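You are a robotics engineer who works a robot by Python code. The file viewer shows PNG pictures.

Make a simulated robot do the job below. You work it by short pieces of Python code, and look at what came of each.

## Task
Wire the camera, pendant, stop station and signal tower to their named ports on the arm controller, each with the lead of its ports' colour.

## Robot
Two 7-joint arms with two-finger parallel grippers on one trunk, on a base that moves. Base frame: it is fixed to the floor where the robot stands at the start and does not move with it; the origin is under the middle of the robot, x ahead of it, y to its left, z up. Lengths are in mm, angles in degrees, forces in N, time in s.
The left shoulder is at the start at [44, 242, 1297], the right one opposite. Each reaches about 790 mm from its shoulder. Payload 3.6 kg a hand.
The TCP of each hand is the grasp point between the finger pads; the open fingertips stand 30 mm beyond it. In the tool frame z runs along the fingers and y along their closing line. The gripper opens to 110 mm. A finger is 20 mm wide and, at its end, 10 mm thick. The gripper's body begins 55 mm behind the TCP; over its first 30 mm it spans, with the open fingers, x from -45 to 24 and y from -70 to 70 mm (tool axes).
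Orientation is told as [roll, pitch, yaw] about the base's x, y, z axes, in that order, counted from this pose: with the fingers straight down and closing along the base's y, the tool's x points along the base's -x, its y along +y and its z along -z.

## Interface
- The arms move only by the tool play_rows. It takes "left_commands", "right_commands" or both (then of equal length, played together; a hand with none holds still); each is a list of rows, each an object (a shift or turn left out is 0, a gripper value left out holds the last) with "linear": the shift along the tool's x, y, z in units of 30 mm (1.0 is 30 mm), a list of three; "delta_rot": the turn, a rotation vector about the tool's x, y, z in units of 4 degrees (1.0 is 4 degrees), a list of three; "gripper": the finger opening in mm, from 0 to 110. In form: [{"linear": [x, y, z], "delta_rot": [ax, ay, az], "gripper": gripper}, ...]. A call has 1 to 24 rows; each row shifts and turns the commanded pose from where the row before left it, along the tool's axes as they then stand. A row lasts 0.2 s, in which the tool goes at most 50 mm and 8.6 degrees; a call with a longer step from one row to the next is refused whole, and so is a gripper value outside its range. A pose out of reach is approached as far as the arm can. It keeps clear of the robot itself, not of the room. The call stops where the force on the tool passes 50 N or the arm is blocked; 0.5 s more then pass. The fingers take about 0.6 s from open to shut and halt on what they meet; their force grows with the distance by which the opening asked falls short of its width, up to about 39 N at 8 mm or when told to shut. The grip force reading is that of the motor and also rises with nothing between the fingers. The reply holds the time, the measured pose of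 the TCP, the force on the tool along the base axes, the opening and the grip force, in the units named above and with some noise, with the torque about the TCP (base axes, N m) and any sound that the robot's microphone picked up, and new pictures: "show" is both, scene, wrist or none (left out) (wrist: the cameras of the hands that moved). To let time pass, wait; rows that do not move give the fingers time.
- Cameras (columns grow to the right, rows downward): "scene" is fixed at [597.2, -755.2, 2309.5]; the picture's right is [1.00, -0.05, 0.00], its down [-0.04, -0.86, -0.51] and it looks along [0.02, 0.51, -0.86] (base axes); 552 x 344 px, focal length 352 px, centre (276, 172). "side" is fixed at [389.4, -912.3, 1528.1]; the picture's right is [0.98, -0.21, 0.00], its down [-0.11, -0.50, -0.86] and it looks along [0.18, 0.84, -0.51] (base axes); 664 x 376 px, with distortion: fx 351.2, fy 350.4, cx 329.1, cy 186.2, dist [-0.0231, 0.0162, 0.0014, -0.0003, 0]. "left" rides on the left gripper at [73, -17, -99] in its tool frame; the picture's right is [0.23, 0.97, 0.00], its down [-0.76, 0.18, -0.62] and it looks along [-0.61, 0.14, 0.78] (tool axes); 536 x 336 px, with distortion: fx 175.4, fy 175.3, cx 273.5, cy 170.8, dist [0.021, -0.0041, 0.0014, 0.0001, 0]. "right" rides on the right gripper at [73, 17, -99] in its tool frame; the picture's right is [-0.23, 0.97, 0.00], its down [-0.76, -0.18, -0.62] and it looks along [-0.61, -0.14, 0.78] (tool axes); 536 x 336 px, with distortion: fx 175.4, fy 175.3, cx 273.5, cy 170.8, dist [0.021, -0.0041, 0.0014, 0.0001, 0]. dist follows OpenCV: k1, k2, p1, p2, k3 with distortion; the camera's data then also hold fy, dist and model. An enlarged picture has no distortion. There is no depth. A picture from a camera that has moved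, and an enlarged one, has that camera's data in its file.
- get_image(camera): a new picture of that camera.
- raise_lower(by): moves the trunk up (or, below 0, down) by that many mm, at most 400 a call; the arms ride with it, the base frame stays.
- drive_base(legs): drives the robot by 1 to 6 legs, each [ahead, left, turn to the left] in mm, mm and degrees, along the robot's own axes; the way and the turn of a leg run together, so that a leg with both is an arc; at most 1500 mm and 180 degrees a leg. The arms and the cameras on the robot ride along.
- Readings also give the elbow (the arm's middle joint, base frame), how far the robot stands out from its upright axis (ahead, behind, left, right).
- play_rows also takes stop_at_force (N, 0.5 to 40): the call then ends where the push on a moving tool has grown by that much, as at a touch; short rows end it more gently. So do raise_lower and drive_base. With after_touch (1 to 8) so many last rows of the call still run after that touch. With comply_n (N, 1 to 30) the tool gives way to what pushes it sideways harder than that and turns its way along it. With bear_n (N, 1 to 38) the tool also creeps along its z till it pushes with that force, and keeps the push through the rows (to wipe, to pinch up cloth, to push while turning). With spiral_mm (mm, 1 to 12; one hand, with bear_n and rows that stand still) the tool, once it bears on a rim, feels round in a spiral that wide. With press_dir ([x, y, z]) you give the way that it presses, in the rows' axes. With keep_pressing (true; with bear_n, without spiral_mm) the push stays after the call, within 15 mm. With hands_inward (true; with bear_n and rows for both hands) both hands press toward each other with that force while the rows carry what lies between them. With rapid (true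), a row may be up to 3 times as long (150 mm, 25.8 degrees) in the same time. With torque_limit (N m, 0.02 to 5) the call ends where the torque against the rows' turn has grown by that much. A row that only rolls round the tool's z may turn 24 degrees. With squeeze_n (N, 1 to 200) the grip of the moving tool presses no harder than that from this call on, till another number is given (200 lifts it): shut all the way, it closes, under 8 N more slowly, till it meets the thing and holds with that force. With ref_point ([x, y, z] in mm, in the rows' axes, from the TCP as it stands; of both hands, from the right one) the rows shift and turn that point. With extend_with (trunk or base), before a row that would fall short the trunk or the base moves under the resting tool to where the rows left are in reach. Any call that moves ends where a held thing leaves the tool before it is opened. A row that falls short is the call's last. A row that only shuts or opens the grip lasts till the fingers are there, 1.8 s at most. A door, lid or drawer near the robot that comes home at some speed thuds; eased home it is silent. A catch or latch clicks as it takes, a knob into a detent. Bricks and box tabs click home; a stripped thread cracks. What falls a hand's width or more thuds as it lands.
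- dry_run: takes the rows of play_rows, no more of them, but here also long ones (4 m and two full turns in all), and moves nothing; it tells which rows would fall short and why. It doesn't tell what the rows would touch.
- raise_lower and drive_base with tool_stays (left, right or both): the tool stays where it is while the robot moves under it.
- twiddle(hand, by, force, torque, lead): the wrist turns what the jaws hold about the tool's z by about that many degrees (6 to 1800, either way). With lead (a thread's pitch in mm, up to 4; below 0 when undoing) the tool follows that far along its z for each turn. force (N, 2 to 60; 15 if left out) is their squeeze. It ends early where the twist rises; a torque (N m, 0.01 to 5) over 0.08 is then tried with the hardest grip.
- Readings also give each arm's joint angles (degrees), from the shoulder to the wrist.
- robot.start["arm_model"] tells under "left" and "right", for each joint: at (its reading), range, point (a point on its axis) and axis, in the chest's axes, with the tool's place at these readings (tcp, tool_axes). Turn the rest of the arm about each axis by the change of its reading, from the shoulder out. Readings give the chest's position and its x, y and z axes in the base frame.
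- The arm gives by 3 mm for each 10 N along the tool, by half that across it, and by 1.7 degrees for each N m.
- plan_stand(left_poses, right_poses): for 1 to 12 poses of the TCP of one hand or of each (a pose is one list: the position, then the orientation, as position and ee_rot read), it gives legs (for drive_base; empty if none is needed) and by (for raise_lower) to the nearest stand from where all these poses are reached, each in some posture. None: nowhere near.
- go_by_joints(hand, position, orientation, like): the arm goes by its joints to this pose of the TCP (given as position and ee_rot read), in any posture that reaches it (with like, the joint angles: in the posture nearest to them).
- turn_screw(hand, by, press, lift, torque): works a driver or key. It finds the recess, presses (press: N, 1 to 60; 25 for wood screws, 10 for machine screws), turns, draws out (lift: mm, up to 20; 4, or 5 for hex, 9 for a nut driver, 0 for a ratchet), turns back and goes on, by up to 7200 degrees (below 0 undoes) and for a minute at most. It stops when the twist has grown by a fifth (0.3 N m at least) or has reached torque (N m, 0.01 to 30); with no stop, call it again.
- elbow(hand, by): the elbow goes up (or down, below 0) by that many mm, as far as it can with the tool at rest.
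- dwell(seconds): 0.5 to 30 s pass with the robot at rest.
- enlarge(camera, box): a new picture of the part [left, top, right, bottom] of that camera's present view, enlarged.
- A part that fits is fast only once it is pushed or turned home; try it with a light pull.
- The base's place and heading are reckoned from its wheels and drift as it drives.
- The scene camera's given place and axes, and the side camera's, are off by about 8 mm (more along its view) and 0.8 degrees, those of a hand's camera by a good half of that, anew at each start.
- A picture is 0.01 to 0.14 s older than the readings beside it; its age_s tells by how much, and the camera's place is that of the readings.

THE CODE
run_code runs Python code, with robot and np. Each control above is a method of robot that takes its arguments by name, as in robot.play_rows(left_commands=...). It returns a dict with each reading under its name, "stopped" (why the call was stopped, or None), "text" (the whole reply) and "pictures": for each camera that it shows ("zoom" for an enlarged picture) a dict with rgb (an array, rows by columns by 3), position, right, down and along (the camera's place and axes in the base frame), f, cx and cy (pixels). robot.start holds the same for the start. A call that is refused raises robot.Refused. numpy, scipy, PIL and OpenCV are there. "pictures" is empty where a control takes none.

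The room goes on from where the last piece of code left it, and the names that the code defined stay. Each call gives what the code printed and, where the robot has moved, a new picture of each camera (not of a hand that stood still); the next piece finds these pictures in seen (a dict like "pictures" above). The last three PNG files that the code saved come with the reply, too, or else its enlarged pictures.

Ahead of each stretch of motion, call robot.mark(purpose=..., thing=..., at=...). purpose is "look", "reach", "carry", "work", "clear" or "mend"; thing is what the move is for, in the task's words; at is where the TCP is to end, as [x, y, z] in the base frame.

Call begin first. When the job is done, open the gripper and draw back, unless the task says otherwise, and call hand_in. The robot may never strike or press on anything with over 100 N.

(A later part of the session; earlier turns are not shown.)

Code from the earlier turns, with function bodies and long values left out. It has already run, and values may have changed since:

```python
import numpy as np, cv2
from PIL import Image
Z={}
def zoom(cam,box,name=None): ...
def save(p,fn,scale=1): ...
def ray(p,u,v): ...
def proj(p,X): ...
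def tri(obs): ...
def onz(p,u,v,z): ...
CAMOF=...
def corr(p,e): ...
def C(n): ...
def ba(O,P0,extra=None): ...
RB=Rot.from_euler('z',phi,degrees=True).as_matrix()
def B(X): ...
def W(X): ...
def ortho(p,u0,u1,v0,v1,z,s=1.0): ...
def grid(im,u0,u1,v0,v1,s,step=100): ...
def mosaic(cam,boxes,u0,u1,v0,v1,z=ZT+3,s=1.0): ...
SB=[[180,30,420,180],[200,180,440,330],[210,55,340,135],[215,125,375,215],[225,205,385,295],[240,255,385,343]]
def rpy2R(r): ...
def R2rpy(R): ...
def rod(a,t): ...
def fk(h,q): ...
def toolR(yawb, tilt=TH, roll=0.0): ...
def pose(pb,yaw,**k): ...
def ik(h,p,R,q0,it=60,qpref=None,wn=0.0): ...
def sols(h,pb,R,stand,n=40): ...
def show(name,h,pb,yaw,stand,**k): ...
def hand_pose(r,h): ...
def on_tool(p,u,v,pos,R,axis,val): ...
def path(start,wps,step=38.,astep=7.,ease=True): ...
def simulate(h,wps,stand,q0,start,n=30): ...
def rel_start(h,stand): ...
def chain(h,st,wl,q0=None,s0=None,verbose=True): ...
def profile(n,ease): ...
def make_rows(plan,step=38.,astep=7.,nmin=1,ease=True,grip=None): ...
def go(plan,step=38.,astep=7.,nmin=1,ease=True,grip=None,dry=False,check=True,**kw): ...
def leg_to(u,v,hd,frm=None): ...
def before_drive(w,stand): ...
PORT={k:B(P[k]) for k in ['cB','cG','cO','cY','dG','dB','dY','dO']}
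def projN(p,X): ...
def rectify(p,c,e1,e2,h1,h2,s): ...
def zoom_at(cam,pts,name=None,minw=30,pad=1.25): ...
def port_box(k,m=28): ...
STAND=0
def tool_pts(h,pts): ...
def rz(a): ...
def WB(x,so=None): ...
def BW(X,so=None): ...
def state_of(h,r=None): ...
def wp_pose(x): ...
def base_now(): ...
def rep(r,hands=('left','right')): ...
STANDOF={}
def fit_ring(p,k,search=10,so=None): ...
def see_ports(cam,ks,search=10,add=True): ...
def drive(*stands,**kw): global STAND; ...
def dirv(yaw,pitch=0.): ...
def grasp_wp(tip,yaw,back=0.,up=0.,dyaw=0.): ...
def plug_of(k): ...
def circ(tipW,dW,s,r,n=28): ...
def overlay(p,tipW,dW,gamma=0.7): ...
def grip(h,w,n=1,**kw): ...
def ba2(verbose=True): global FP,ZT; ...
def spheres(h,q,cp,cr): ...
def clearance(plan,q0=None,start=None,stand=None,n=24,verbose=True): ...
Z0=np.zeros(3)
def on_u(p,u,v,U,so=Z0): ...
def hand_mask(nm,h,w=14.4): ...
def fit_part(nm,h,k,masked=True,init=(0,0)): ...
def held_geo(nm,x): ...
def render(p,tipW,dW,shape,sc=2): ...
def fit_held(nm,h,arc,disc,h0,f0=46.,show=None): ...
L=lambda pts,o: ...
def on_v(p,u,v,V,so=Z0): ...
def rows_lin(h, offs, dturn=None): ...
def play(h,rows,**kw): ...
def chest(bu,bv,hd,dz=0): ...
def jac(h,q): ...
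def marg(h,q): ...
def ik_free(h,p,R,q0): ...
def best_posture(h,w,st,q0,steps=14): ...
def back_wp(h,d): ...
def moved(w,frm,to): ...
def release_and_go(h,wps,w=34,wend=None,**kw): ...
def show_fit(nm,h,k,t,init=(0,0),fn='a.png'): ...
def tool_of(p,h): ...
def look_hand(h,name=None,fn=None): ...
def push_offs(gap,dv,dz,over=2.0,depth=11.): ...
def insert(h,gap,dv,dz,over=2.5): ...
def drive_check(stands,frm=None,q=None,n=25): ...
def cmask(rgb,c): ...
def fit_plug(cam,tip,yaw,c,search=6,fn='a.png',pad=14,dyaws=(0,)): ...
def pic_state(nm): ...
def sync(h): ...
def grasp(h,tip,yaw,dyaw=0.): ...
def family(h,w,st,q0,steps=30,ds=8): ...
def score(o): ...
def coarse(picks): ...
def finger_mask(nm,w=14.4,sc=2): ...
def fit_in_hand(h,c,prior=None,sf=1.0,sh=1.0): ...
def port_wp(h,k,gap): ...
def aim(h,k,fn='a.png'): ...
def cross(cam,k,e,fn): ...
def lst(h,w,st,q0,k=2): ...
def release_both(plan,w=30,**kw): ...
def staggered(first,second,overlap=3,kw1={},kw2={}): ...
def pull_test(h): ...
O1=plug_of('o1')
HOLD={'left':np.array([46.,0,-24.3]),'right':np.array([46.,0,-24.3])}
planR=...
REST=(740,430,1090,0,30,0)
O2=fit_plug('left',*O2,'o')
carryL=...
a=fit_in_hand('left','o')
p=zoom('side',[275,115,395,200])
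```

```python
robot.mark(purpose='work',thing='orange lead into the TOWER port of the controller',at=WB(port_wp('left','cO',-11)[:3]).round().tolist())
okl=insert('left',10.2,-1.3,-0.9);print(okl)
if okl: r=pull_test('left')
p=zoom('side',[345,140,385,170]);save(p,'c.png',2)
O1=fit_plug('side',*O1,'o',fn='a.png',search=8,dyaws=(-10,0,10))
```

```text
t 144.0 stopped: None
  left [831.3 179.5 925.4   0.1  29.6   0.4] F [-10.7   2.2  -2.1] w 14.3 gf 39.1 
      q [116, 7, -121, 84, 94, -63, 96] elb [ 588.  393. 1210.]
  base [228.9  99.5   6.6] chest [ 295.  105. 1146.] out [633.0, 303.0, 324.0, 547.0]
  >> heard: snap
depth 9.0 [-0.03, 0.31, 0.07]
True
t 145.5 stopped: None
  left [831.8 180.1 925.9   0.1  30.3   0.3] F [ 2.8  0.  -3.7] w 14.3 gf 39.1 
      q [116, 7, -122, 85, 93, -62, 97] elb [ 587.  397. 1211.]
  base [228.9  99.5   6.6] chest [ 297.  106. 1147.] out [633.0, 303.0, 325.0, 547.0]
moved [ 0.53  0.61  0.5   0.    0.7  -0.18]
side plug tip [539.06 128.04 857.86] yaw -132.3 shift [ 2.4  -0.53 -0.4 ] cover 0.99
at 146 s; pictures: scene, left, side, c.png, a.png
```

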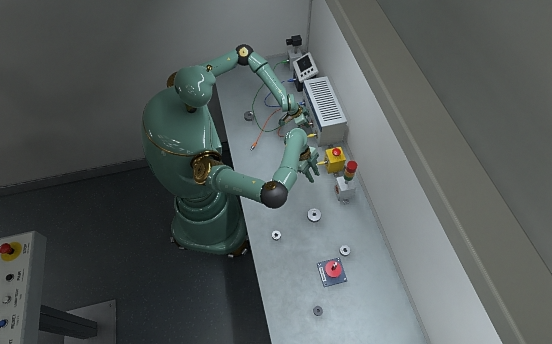

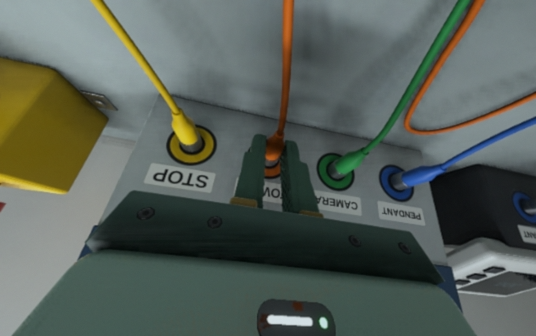

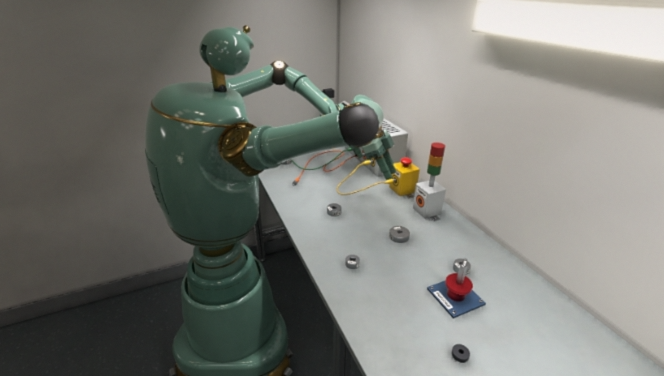

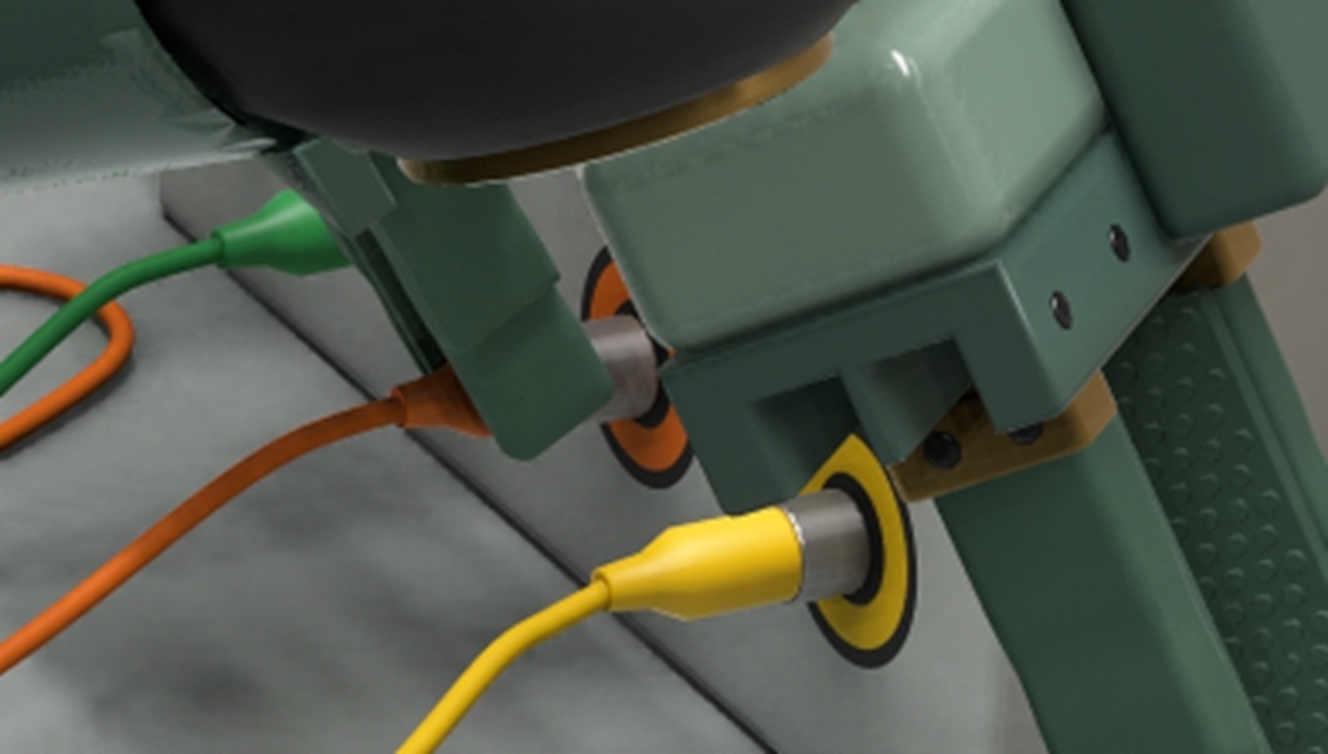

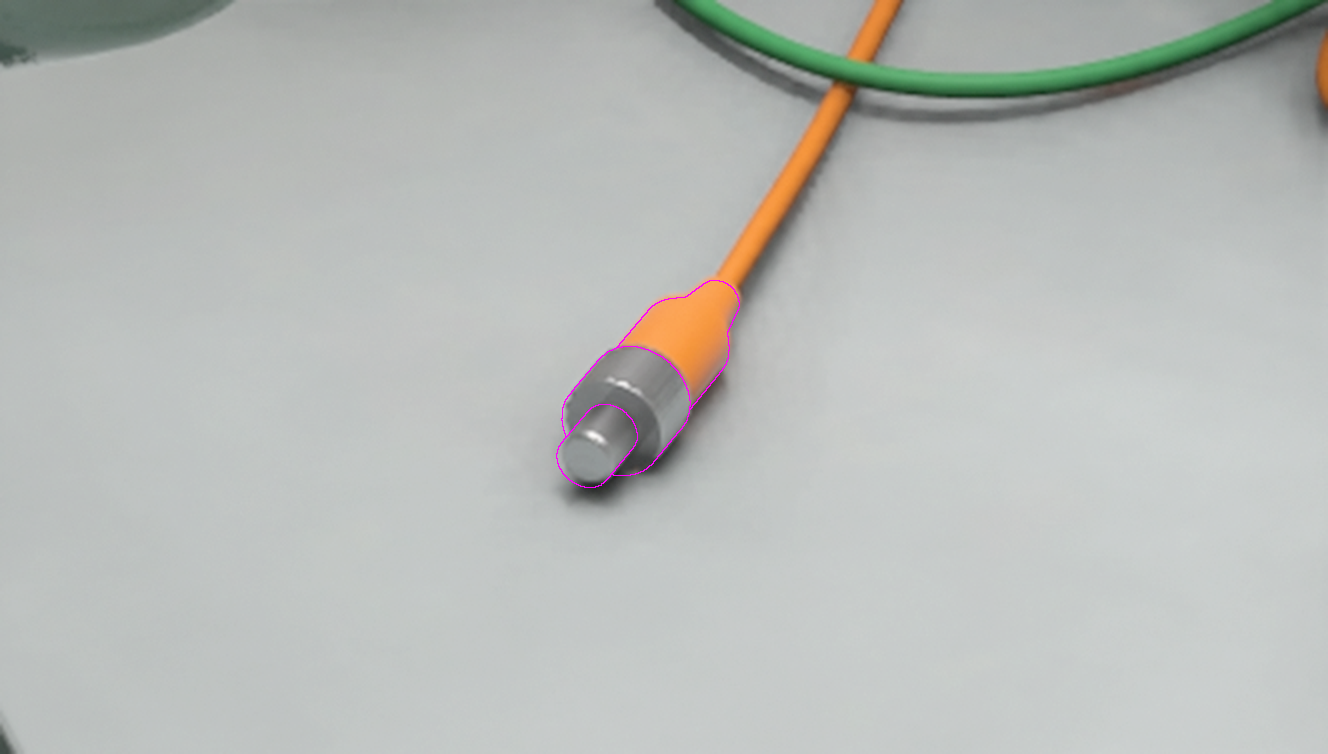

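```python
O1=(O1[0]+[1.5,1,0],O1[1])
wl=[back_wp('left',45),(780,290,1050,0,30,0),REST];wr=[(720,-110,1030,-68,30,0),(660,10,1025,-95,30,0),(605,140,975,-124,30,0),grasp_wp(*O1,back=40)]
q=clearance({'left':wl,'right':wr});q=clearance({'right':[grasp_wp(*O1)]},q0=q)
carryR=[(563,140,920,-128,30,0),(600,20,970,-105,30,0),(672,-150,1000,-70,30,0),(735,-285,995,-35,30,0),(778,-225,960,-5,30,0),port_wp('right','dO',10)]
q=clearance({'right':carryR},q0=q)
```

```text
ok True margin {'left': 26, 'right': 18} {'arms': (63, 0.79), 'l-ctl': (13, 0.0)} {'left': [142, 55, -121, 112, 112, -77, 70], 'right': [96, -5, -96, 82, -121, 132, 0]}
ok True margin {'right': 18} {'arms': (102, 0.0), 'r-bench': (61, 1.0)} {'right': [91, -3, -97, 87, -123, 129, 4]}
ok True margin {'right': 6} {'arms': (133, 0.04), 'r-tower': (32, 1.0), 'r-bench': (61, 0.0)} {'right': [130, 64, -137, 112, -131, 58, -131]}
at 146 s; pictures: none, as the robot has not moved
```

```python
rows,n=make_rows({'left':wl,'right':wr},step=32,astep=7.5)
d=robot.dry_run(**rows);print(n,d['text'])
if not any('short' in k for k in d if k!='text'):
    rows={'left_commands':[{'gripper':31}]+rows['left_commands'],'right_commands':[{'gripper':36}]+rows['right_commands']}
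    robot.mark(purpose='reach',thing='orange lead, second plug',at=WB(grasp_wp(*O1)[:3]).round().tolist())
    r=robot.play_rows(**rows);rep(r)
    O1=fit_plug('right',*O1,'o',search=8)
```

```text
15 every row is in reach
t 149.8 stopped: None
  left [ 739.2  430.3 1089.2   -0.1   29.7   -0.2] F [ 0.5 -0.6  0. ] w 31.1 gf 0.0 
      q [142, 55, -120, 112, 112, -78, 71] elb [ 418.  607. 1260.]
  right [ 585.5  178.2  915.8 -132.5   30.3    0.4] F [ 0.2  0.4 -0.1] w 36.2 gf 0.0 
      q [97, -6, -97, 82, -119, 131, 1] elb [ 641.  -41. 1119.]
  base [229.   99.4   6.6] chest [ 297.  105. 1146.] out [572.0, 303.0, 560.0, 300.0]
right plug tip [540.   126.72 857.86] yaw -131.5 shift [2.09 0.71 0.77] cover 0.99
at 150 s; pictures: scene, right, left, side, a.png
```

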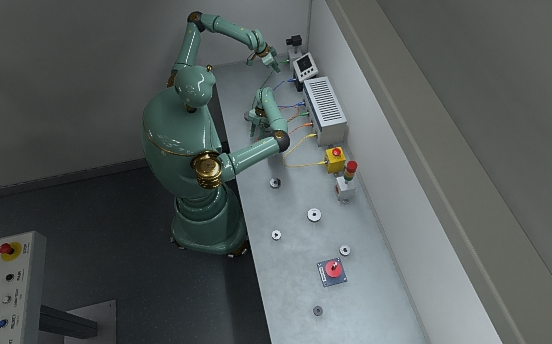

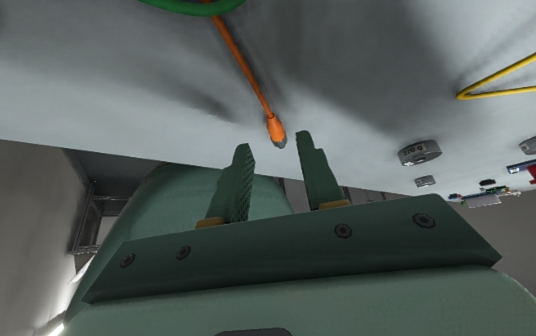

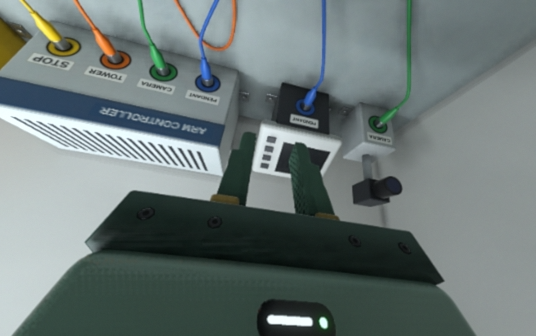

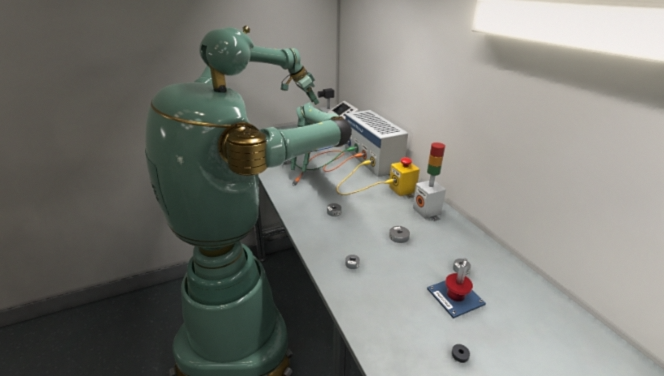

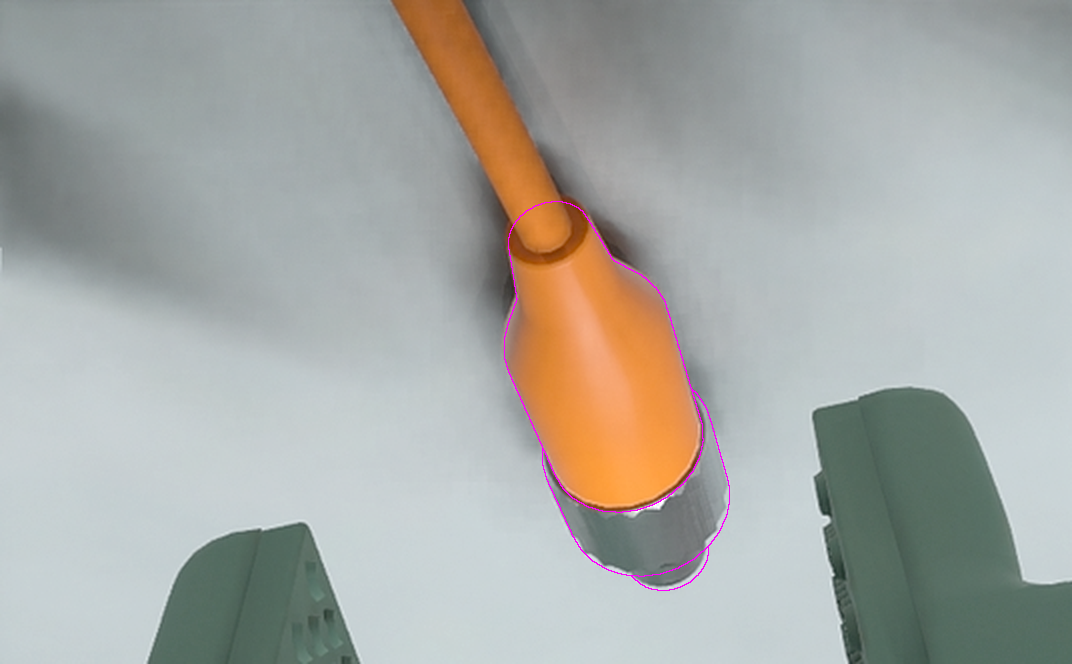

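```python
r=grasp('right',*O1)
b=fit_in_hand('right','o');save(b[1],'a.png');HOLD['right']=b[0]
carryR=[(563,138,918,-128,30,0),(605,20,965,-105,30,0),(680,-140,990,-72,30,0),(745,-270,985,-38,30,0),(782,-222,955,-6,30,0),port_wp('right','dO',10)]
q=clearance({'right':carryR})
rows,n=make_rows({'right':carryR},step=30,astep=7.5);print(n,robot.dry_run(right_commands=rows['right_commands'][:24])['text'])
```

```text
t 151.0 stopped: None
  right [ 570.1  161.7  882.7 -131.5   29.7    0. ] F [-0.3  0.5 -0.1] w 36.2 gf 0.1 
      q [91, -2, -97, 88, -123, 129, 4] elb [ 642.  -55. 1088.]
  base [229.   99.4   6.6] chest [ 296.  106. 1147.] out [572.0, 303.0, 559.0, 297.0]
off aim [ 0.63  0.4  -0.62  0.03 -0.41  0.04]
t 151.6 stopped: None
  right [ 571.1  161.   882.5 -131.6   29.7   -0. ] F [-0.8 -0.1  0.1] w 14.3 gf 39.2 
      q [91, -2, -97, 87, -123, 129, 4] elb [ 639.  -56. 1086.]
  base [229.   99.4   6.6] chest [ 296.  106. 1147.] out [572.0, 303.0, 559.0, 297.0]
expected hold [ 45.94   0.   -23.44]
right arc score 13.4 hold [ 45.73  -0.12 -23.89] prior [ 45.94   0.   -23.44]
ok True margin {'right': 9} {'arms': (134, 0.0), 'r-tower': (32, 1.0), 'r-bench': (62, 0.0)} {'right': [129, 65, -135, 112, -131, 59, -132]}
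26 every row is in reach
at 152 s; pictures: scene, right, side, a.png
```

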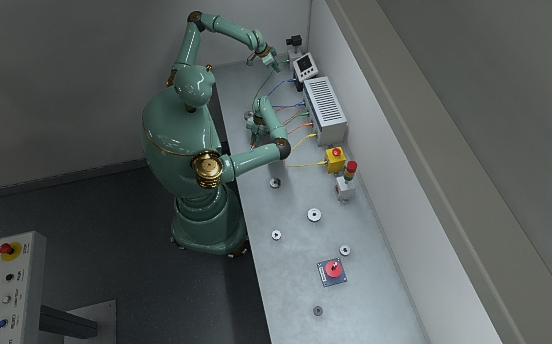

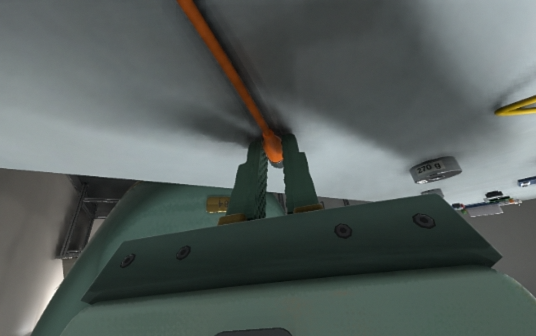

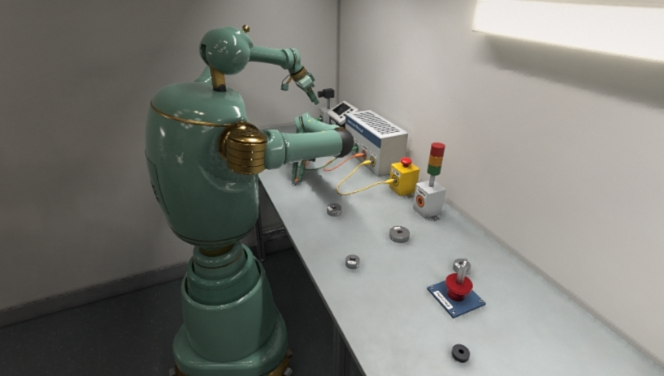

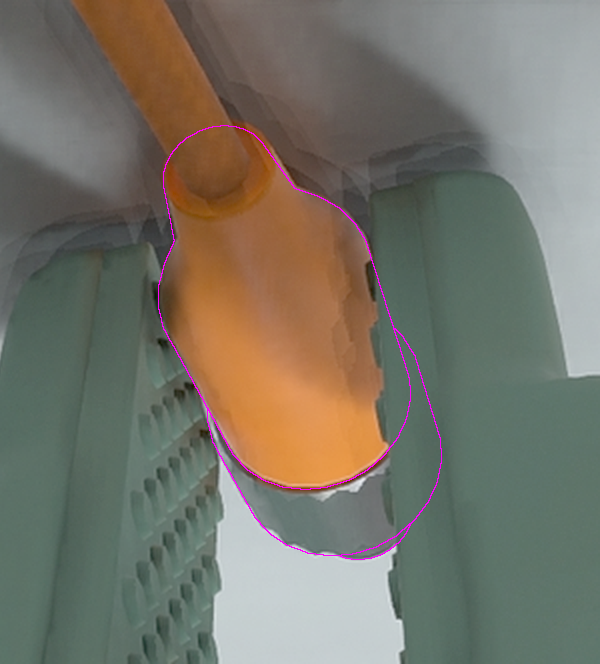

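```python
robot.mark(purpose='carry',thing='orange lead to the signal tower',at=WB(carryR[-1][:3]).round().tolist())
r=go({'right':carryR[:3]},step=28,astep=7.5)
p=zoom('scene',[235,75,355,200]);save(p,'a.png',2)
p=zoom('side',[275,115,405,215]);save(p,'b.png',2)
```

```text
rows 15
t 155.2 stopped: None
  right [ 680.3 -142.2  991.6  -72.1   30.1    0. ] F [-0.3  0.3  0.2] w 14.3 gf 38.7 
      q [132, 46, -124, 128, -132, 119, -66] elb [ 575. -311. 1252.]
  base [229.   99.4   6.6] chest [ 297.  105. 1146.] out [572.0, 303.0, 558.0, 523.0]
at 155 s; pictures: scene, right, side, a.png, b.png
```

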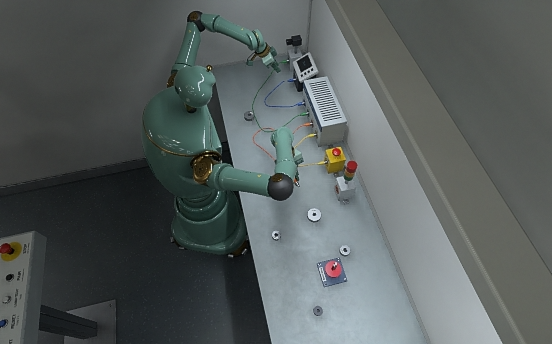

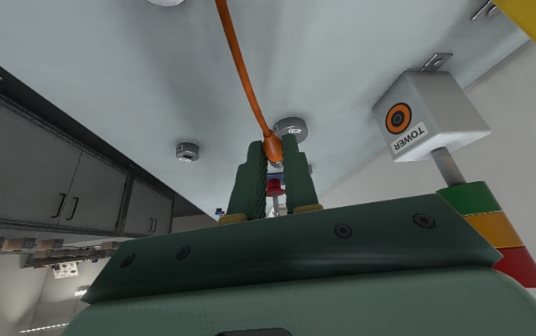

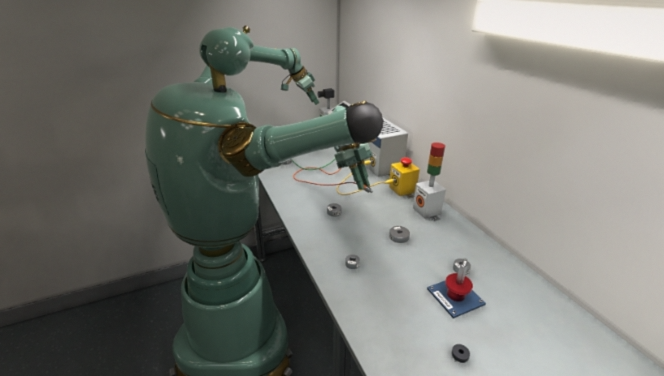

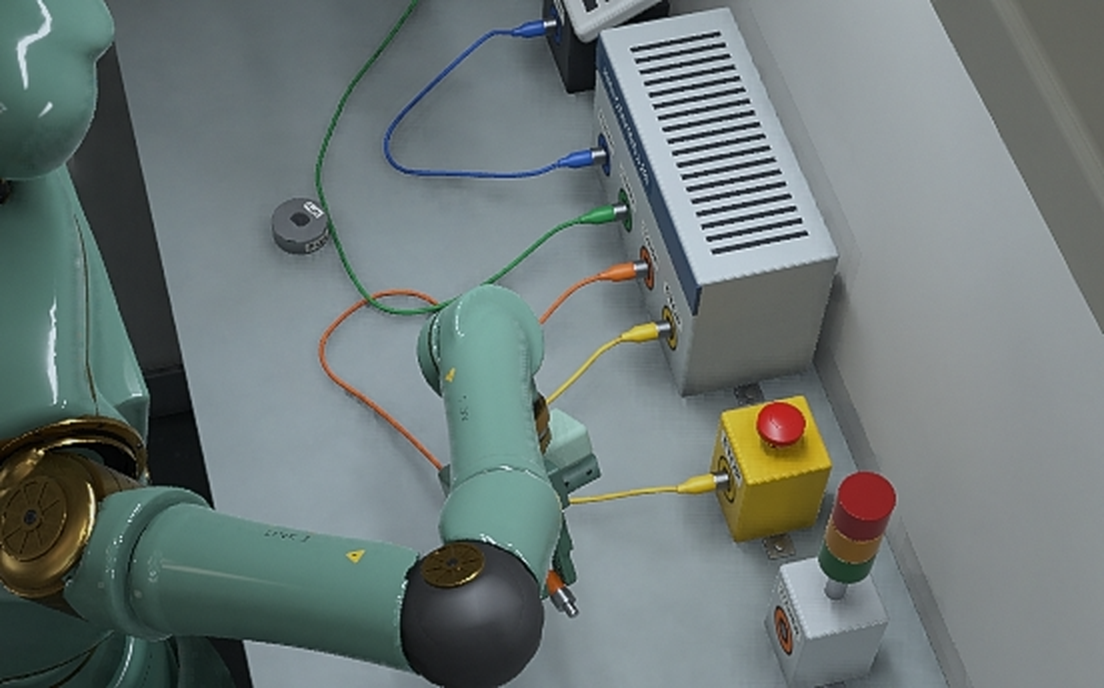

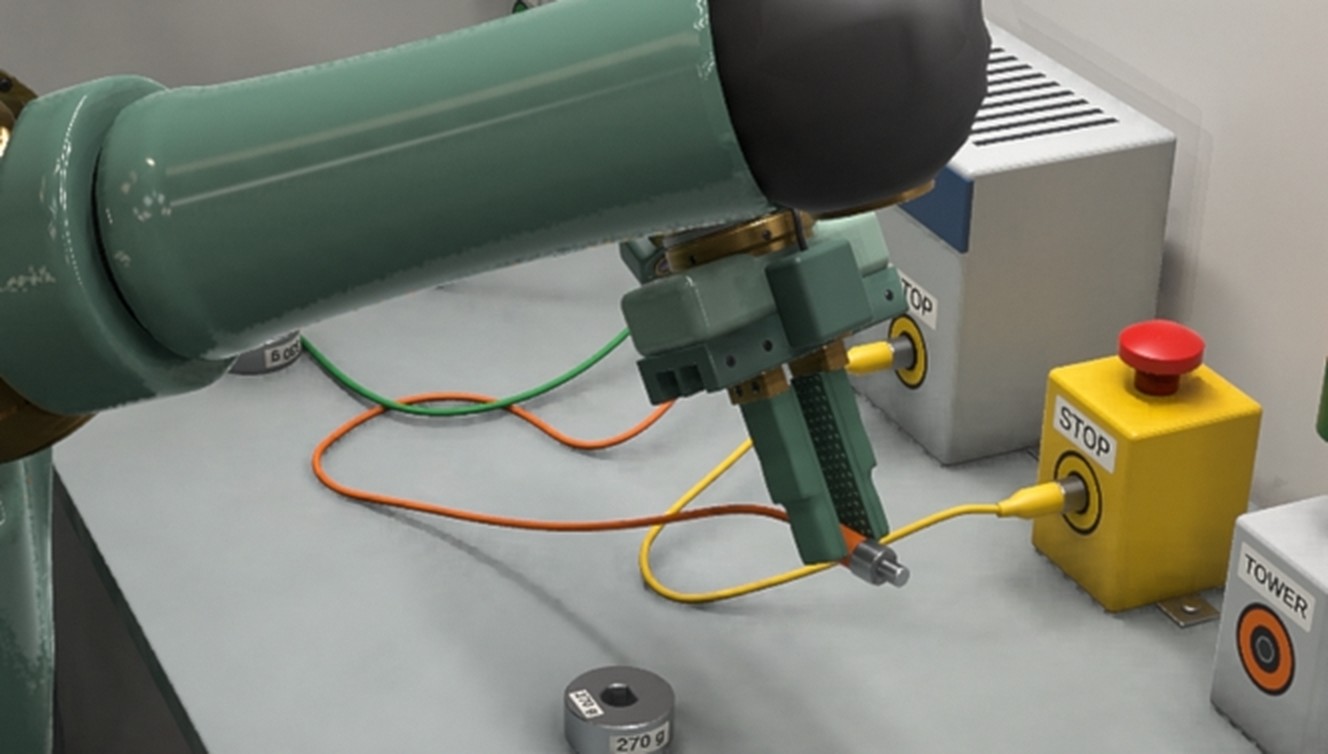

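```python
sync('right')
wps=[(742,-200,975,-36,30,0),(785,-205,942,-5,30,0),port_wp('right','dO',10)]
q=clearance({'right':wps})
r=go({'right':wps},step=24,astep=7)
b=fit_in_hand('right','o');save(b[1],'b.png');HOLD['right']=b[0]
er=aim('right','dO')
nm='x_%d'%len(Z);p=zoom('side',[400,180,445,215],nm);CAMOF[nm]='side'
X,uv,pk,vis=fit_ring(C(nm),'dO',3,so=Z0);c=BW(X,Z0);save(overlay(C(nm),WB(c-er,Z0),RB[:,0]),'c.png')
```

```text
ok True margin {'right': 12} {'arms': (367, 0.42), 'r-tower': (32, 1.0)} {'right': [128, 65, -134, 112, -132, 60, -132]}
rows 14
t 158.4 stopped: None
  right [ 813.4 -203.4  925.3   -0.1   29.8   -0. ] F [0.  0.1 0.3] w 14.3 gf 38.4 
      q [122, 67, -126, 112, -133, 64, -136] elb [ 517. -392. 1175.]
  base [229.   99.4   6.6] chest [ 297.  105. 1145.] out [572.0, 303.0, 558.0, 594.0]
right arc score 16.6 hold [ 45.67  -0.27 -24.03] prior [ 45.73  -0.12 -23.89]
dO n 47 free [-0.05 -2.9  -0.89] on mapped face [ 0.   -2.91 -0.92] rms 0.081
right port minus tip [ 9.61 -2.31  0.55] state [ 812.76 -204.4   922.82   -0.1    29.78    0.06]
at 158 s; pictures: scene, right, side, b.png, a.png, c.png
```

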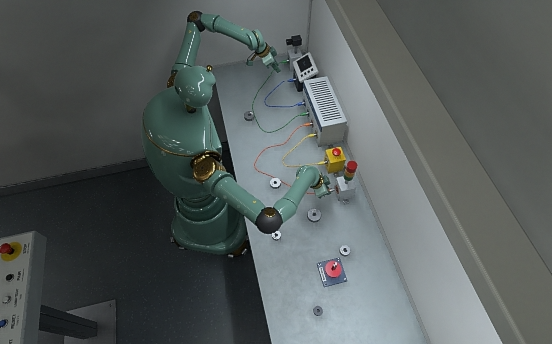

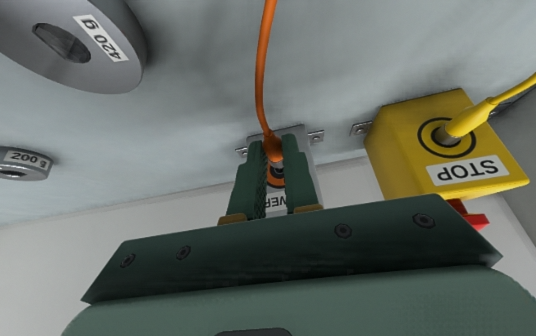

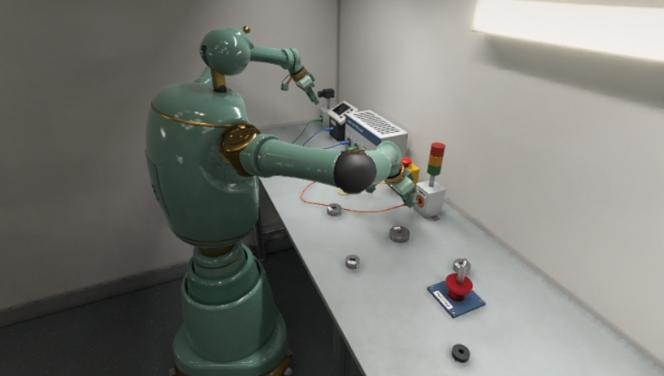

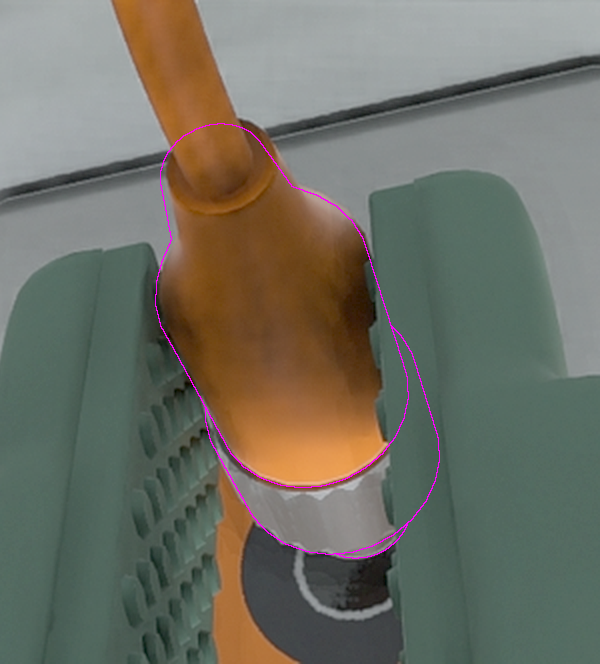

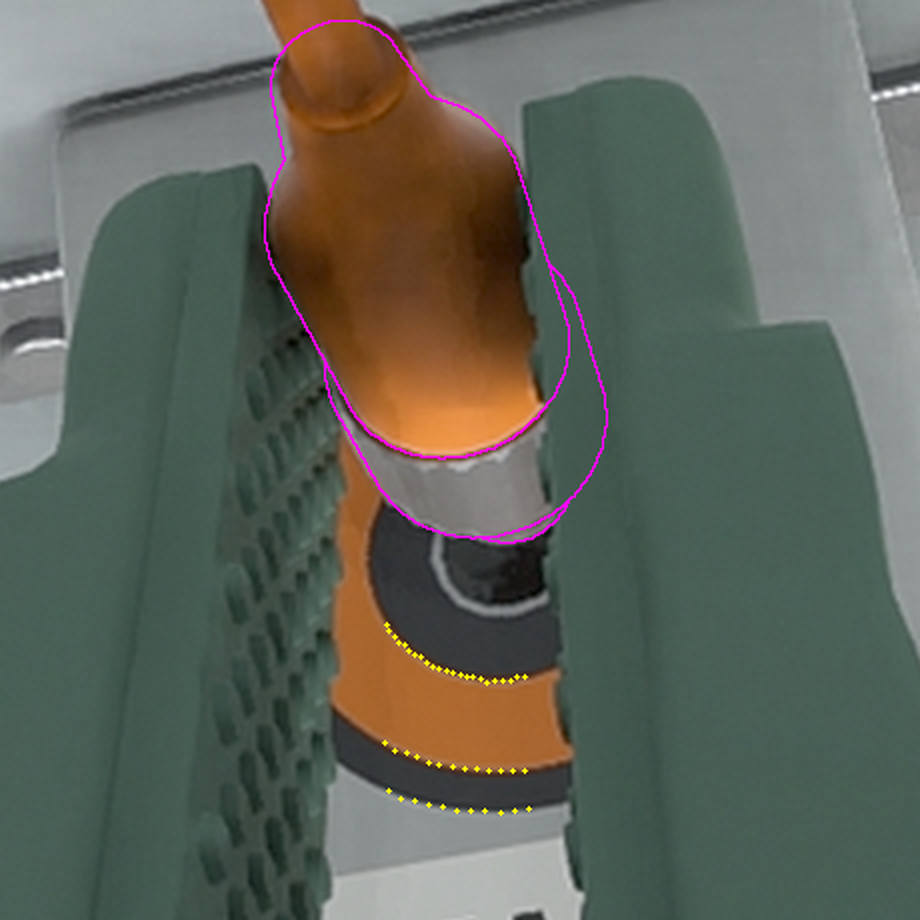

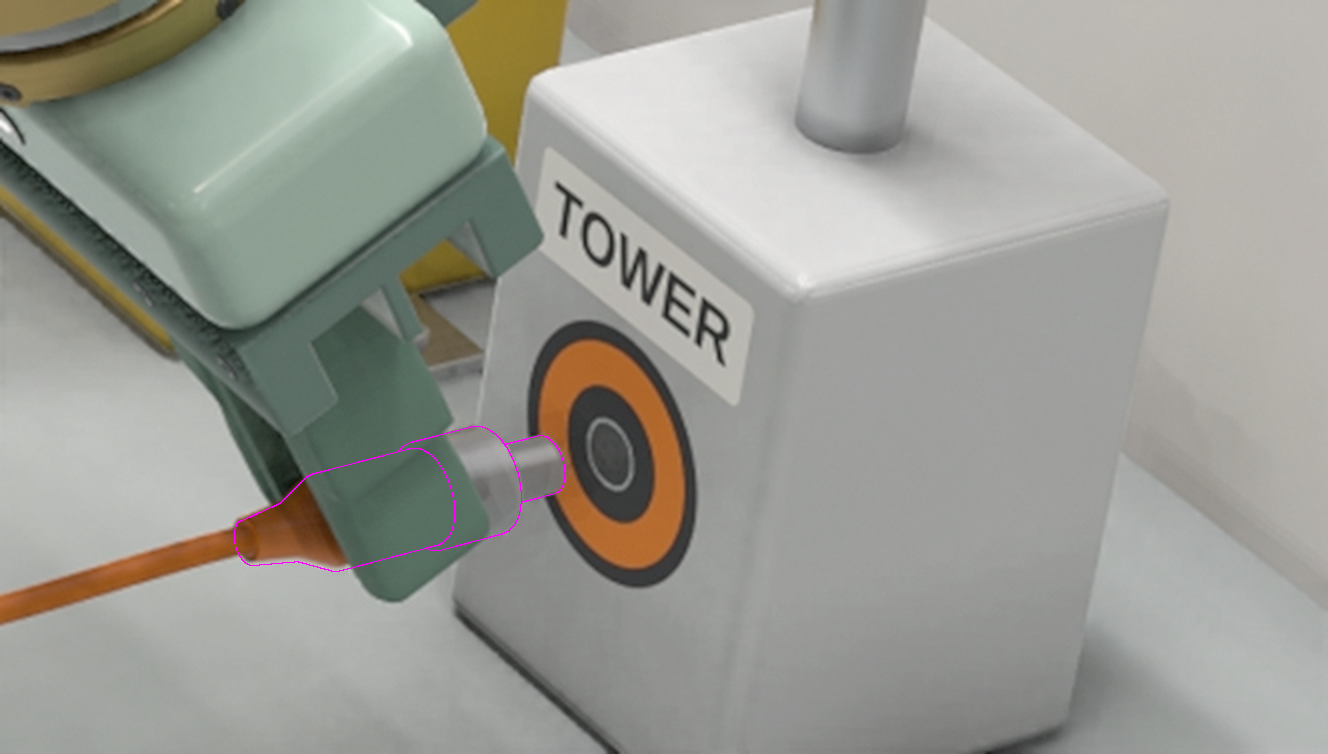

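```python
robot.mark(purpose='work',thing='orange lead into the signal tower',at=WB(port_wp('right','dO',-11)[:3]).round().tolist())
okr=insert('right',9.9,-2.1,0.3);print(okr)
if okr: r=pull_test('right')
p=zoom('side',[400,180,445,215]);save(p,'c.png',2)
```

```text
t 160.6 stopped: None
  right [ 829.4 -205.   924.7   -0.2   29.1    0.2] F [-13.3   0.9   1.7] w 14.3 gf 39.4 
      q [121, 64, -125, 107, -129, 63, -138] elb [ 528. -383. 1181.]
  base [228.8  99.4   6.5] chest [ 294.  106. 1145.] out [585.0, 303.0, 559.0, 587.0]
depth 6.1 [-0.05, 0.24, 0.04]
t 162.1 stopped: None
  right [ 833.7 -205.6  925.3   -0.    28.8    0.2] F [-24.8  -0.3   2. ] w 14.3 gf 39.0 
      q [121, 64, -125, 105, -128, 62, -140] elb [ 530. -379. 1179.]
  base [228.8  99.5   6.5] chest [ 294.  105. 1145.] out [589.0, 303.0, 559.0, 584.0]
  >> heard: snap
depth 10.4 [-0.09, 0.37, 0.05]
True
t 163.5 stopped: None
  right [ 834.4 -205.2  924.1    0.1   30.2    0. ] F [ 6.8  1.7 -2.4] w 14.3 gf 39.3 
      q [121, 65, -125, 108, -131, 62, -138] elb [ 527. -383. 1180.]
  base [229.   99.4   6.6] chest [ 299.  106. 1145.] out [589.0, 303.0, 558.0, 588.0]
moved [ 0.71  0.47 -1.2   0.1   1.4  -0.18]
at 164 s; pictures: scene, right, side, c.png
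```

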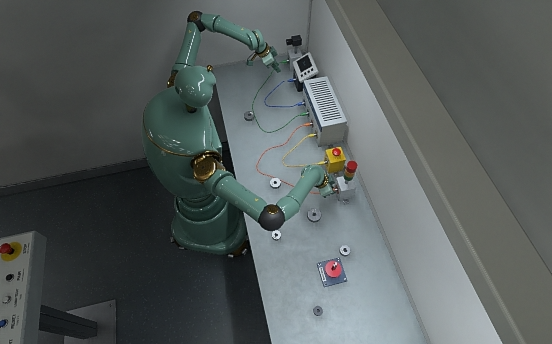

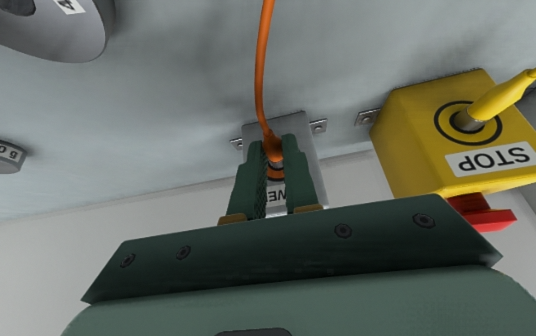

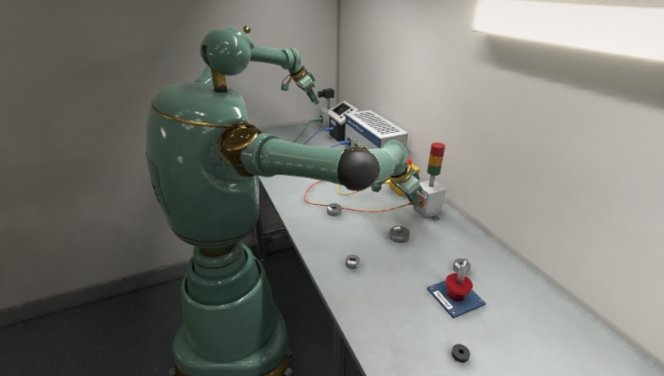

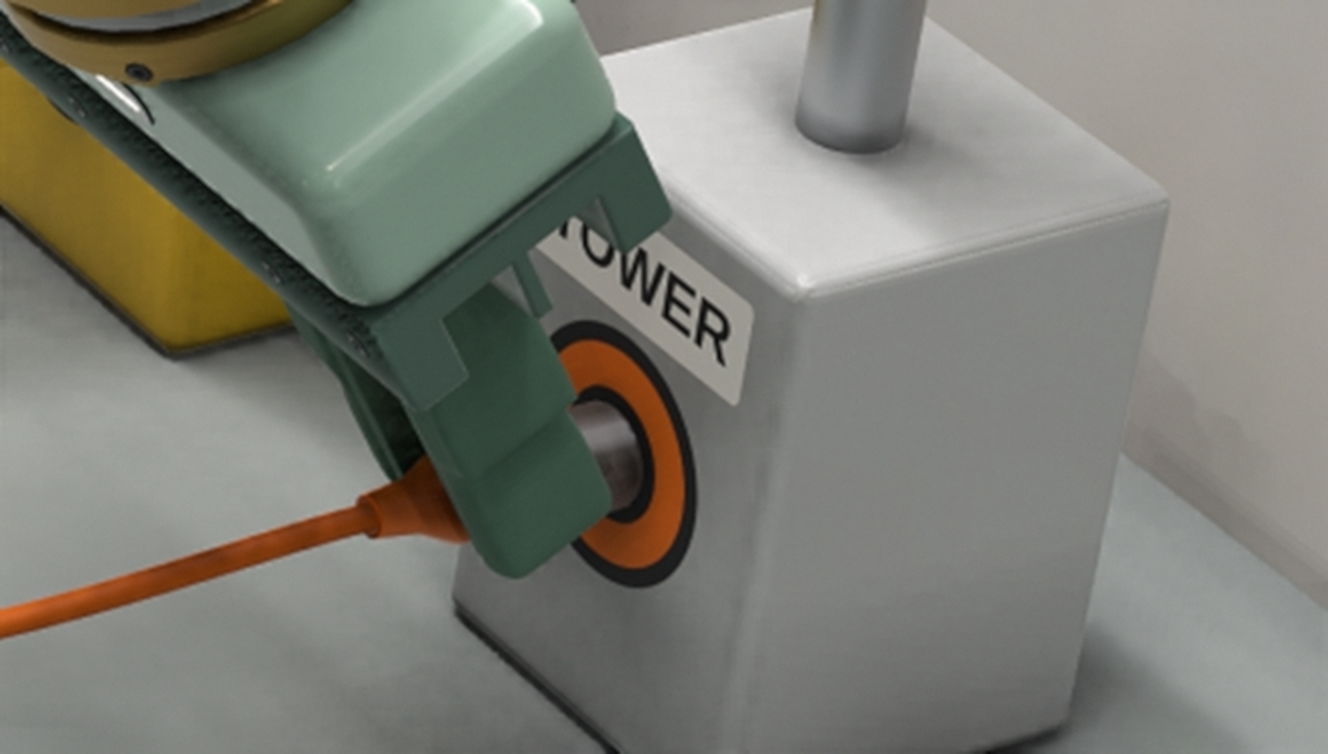

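```python
wps=[back_wp('right',45),(760,-150,1100,0,30,0)]
q=clearance({'right':wps})
robot.mark(purpose='clear',thing='orange plug in the signal tower',at=WB(wps[-1][:3]).round().tolist())
r=release_and_go('right',wps,w=36)
def seated(cam,k):
    so=None if cam in('left','right') else Z0
    nm='fin_%d'%len(Z);zoom_at(cam,[WB(PORT[k]+[a,b,c],so) for a in(-50,0) for b in(-24,24) for c in(-24,36)],nm,pad=1.0);STANDOF[nm]=STAND
    im=np.array(Image.fromarray(Z[nm]['rgb']));H,Wd=im.shape[:2];im=im[:,Wd//2-H//2:Wd//2+H//2]
    if so is None: im=im[::-1,::-1]
    return cv2.resize((255*(im/255.)**0.8).astype(np.uint8),(340,340),interpolation=cv2.INTER_CUBIC)
row1=[seated('left',k) for k in('dG','dB','cB','cG')];row2=[seated('right',k) for k in('cO','cY','dY','dO')]
save(np.concatenate([np.concatenate(row1,1),np.concatenate(row2,1)],0),'a.png')
p=zoom('scene',[215,30,385,215]);save(p,'b.png',2)
m=mosaic('scene',SB,400,1050,-750,800,s=1.0);save(grid(m,400,1050,-750,800,1.0),'c.png')
```

```text
ok True margin {'right': 21} {'arms': (367, 1.0), 'r-tower': (10, 0.0)} {'right': [145, 65, -117, 122, -122, 93, -145]}
t 166.2 stopped: None
  right [ 757.3 -149.4 1101.3   -0.1   29.6    0.3] F [-0.5 -1.4 -0.6] w 36.2 gf 0.0 
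      q [146, 65, -117, 122, -121, 93, -145] elb [ 497. -385. 1244.]
  base [229.   99.4   6.6] chest [ 296.  105. 1145.] out [572.0, 303.0, 558.0, 585.0]
at 166 s; pictures: scene, right, side, a.png, b.png, c.png
```

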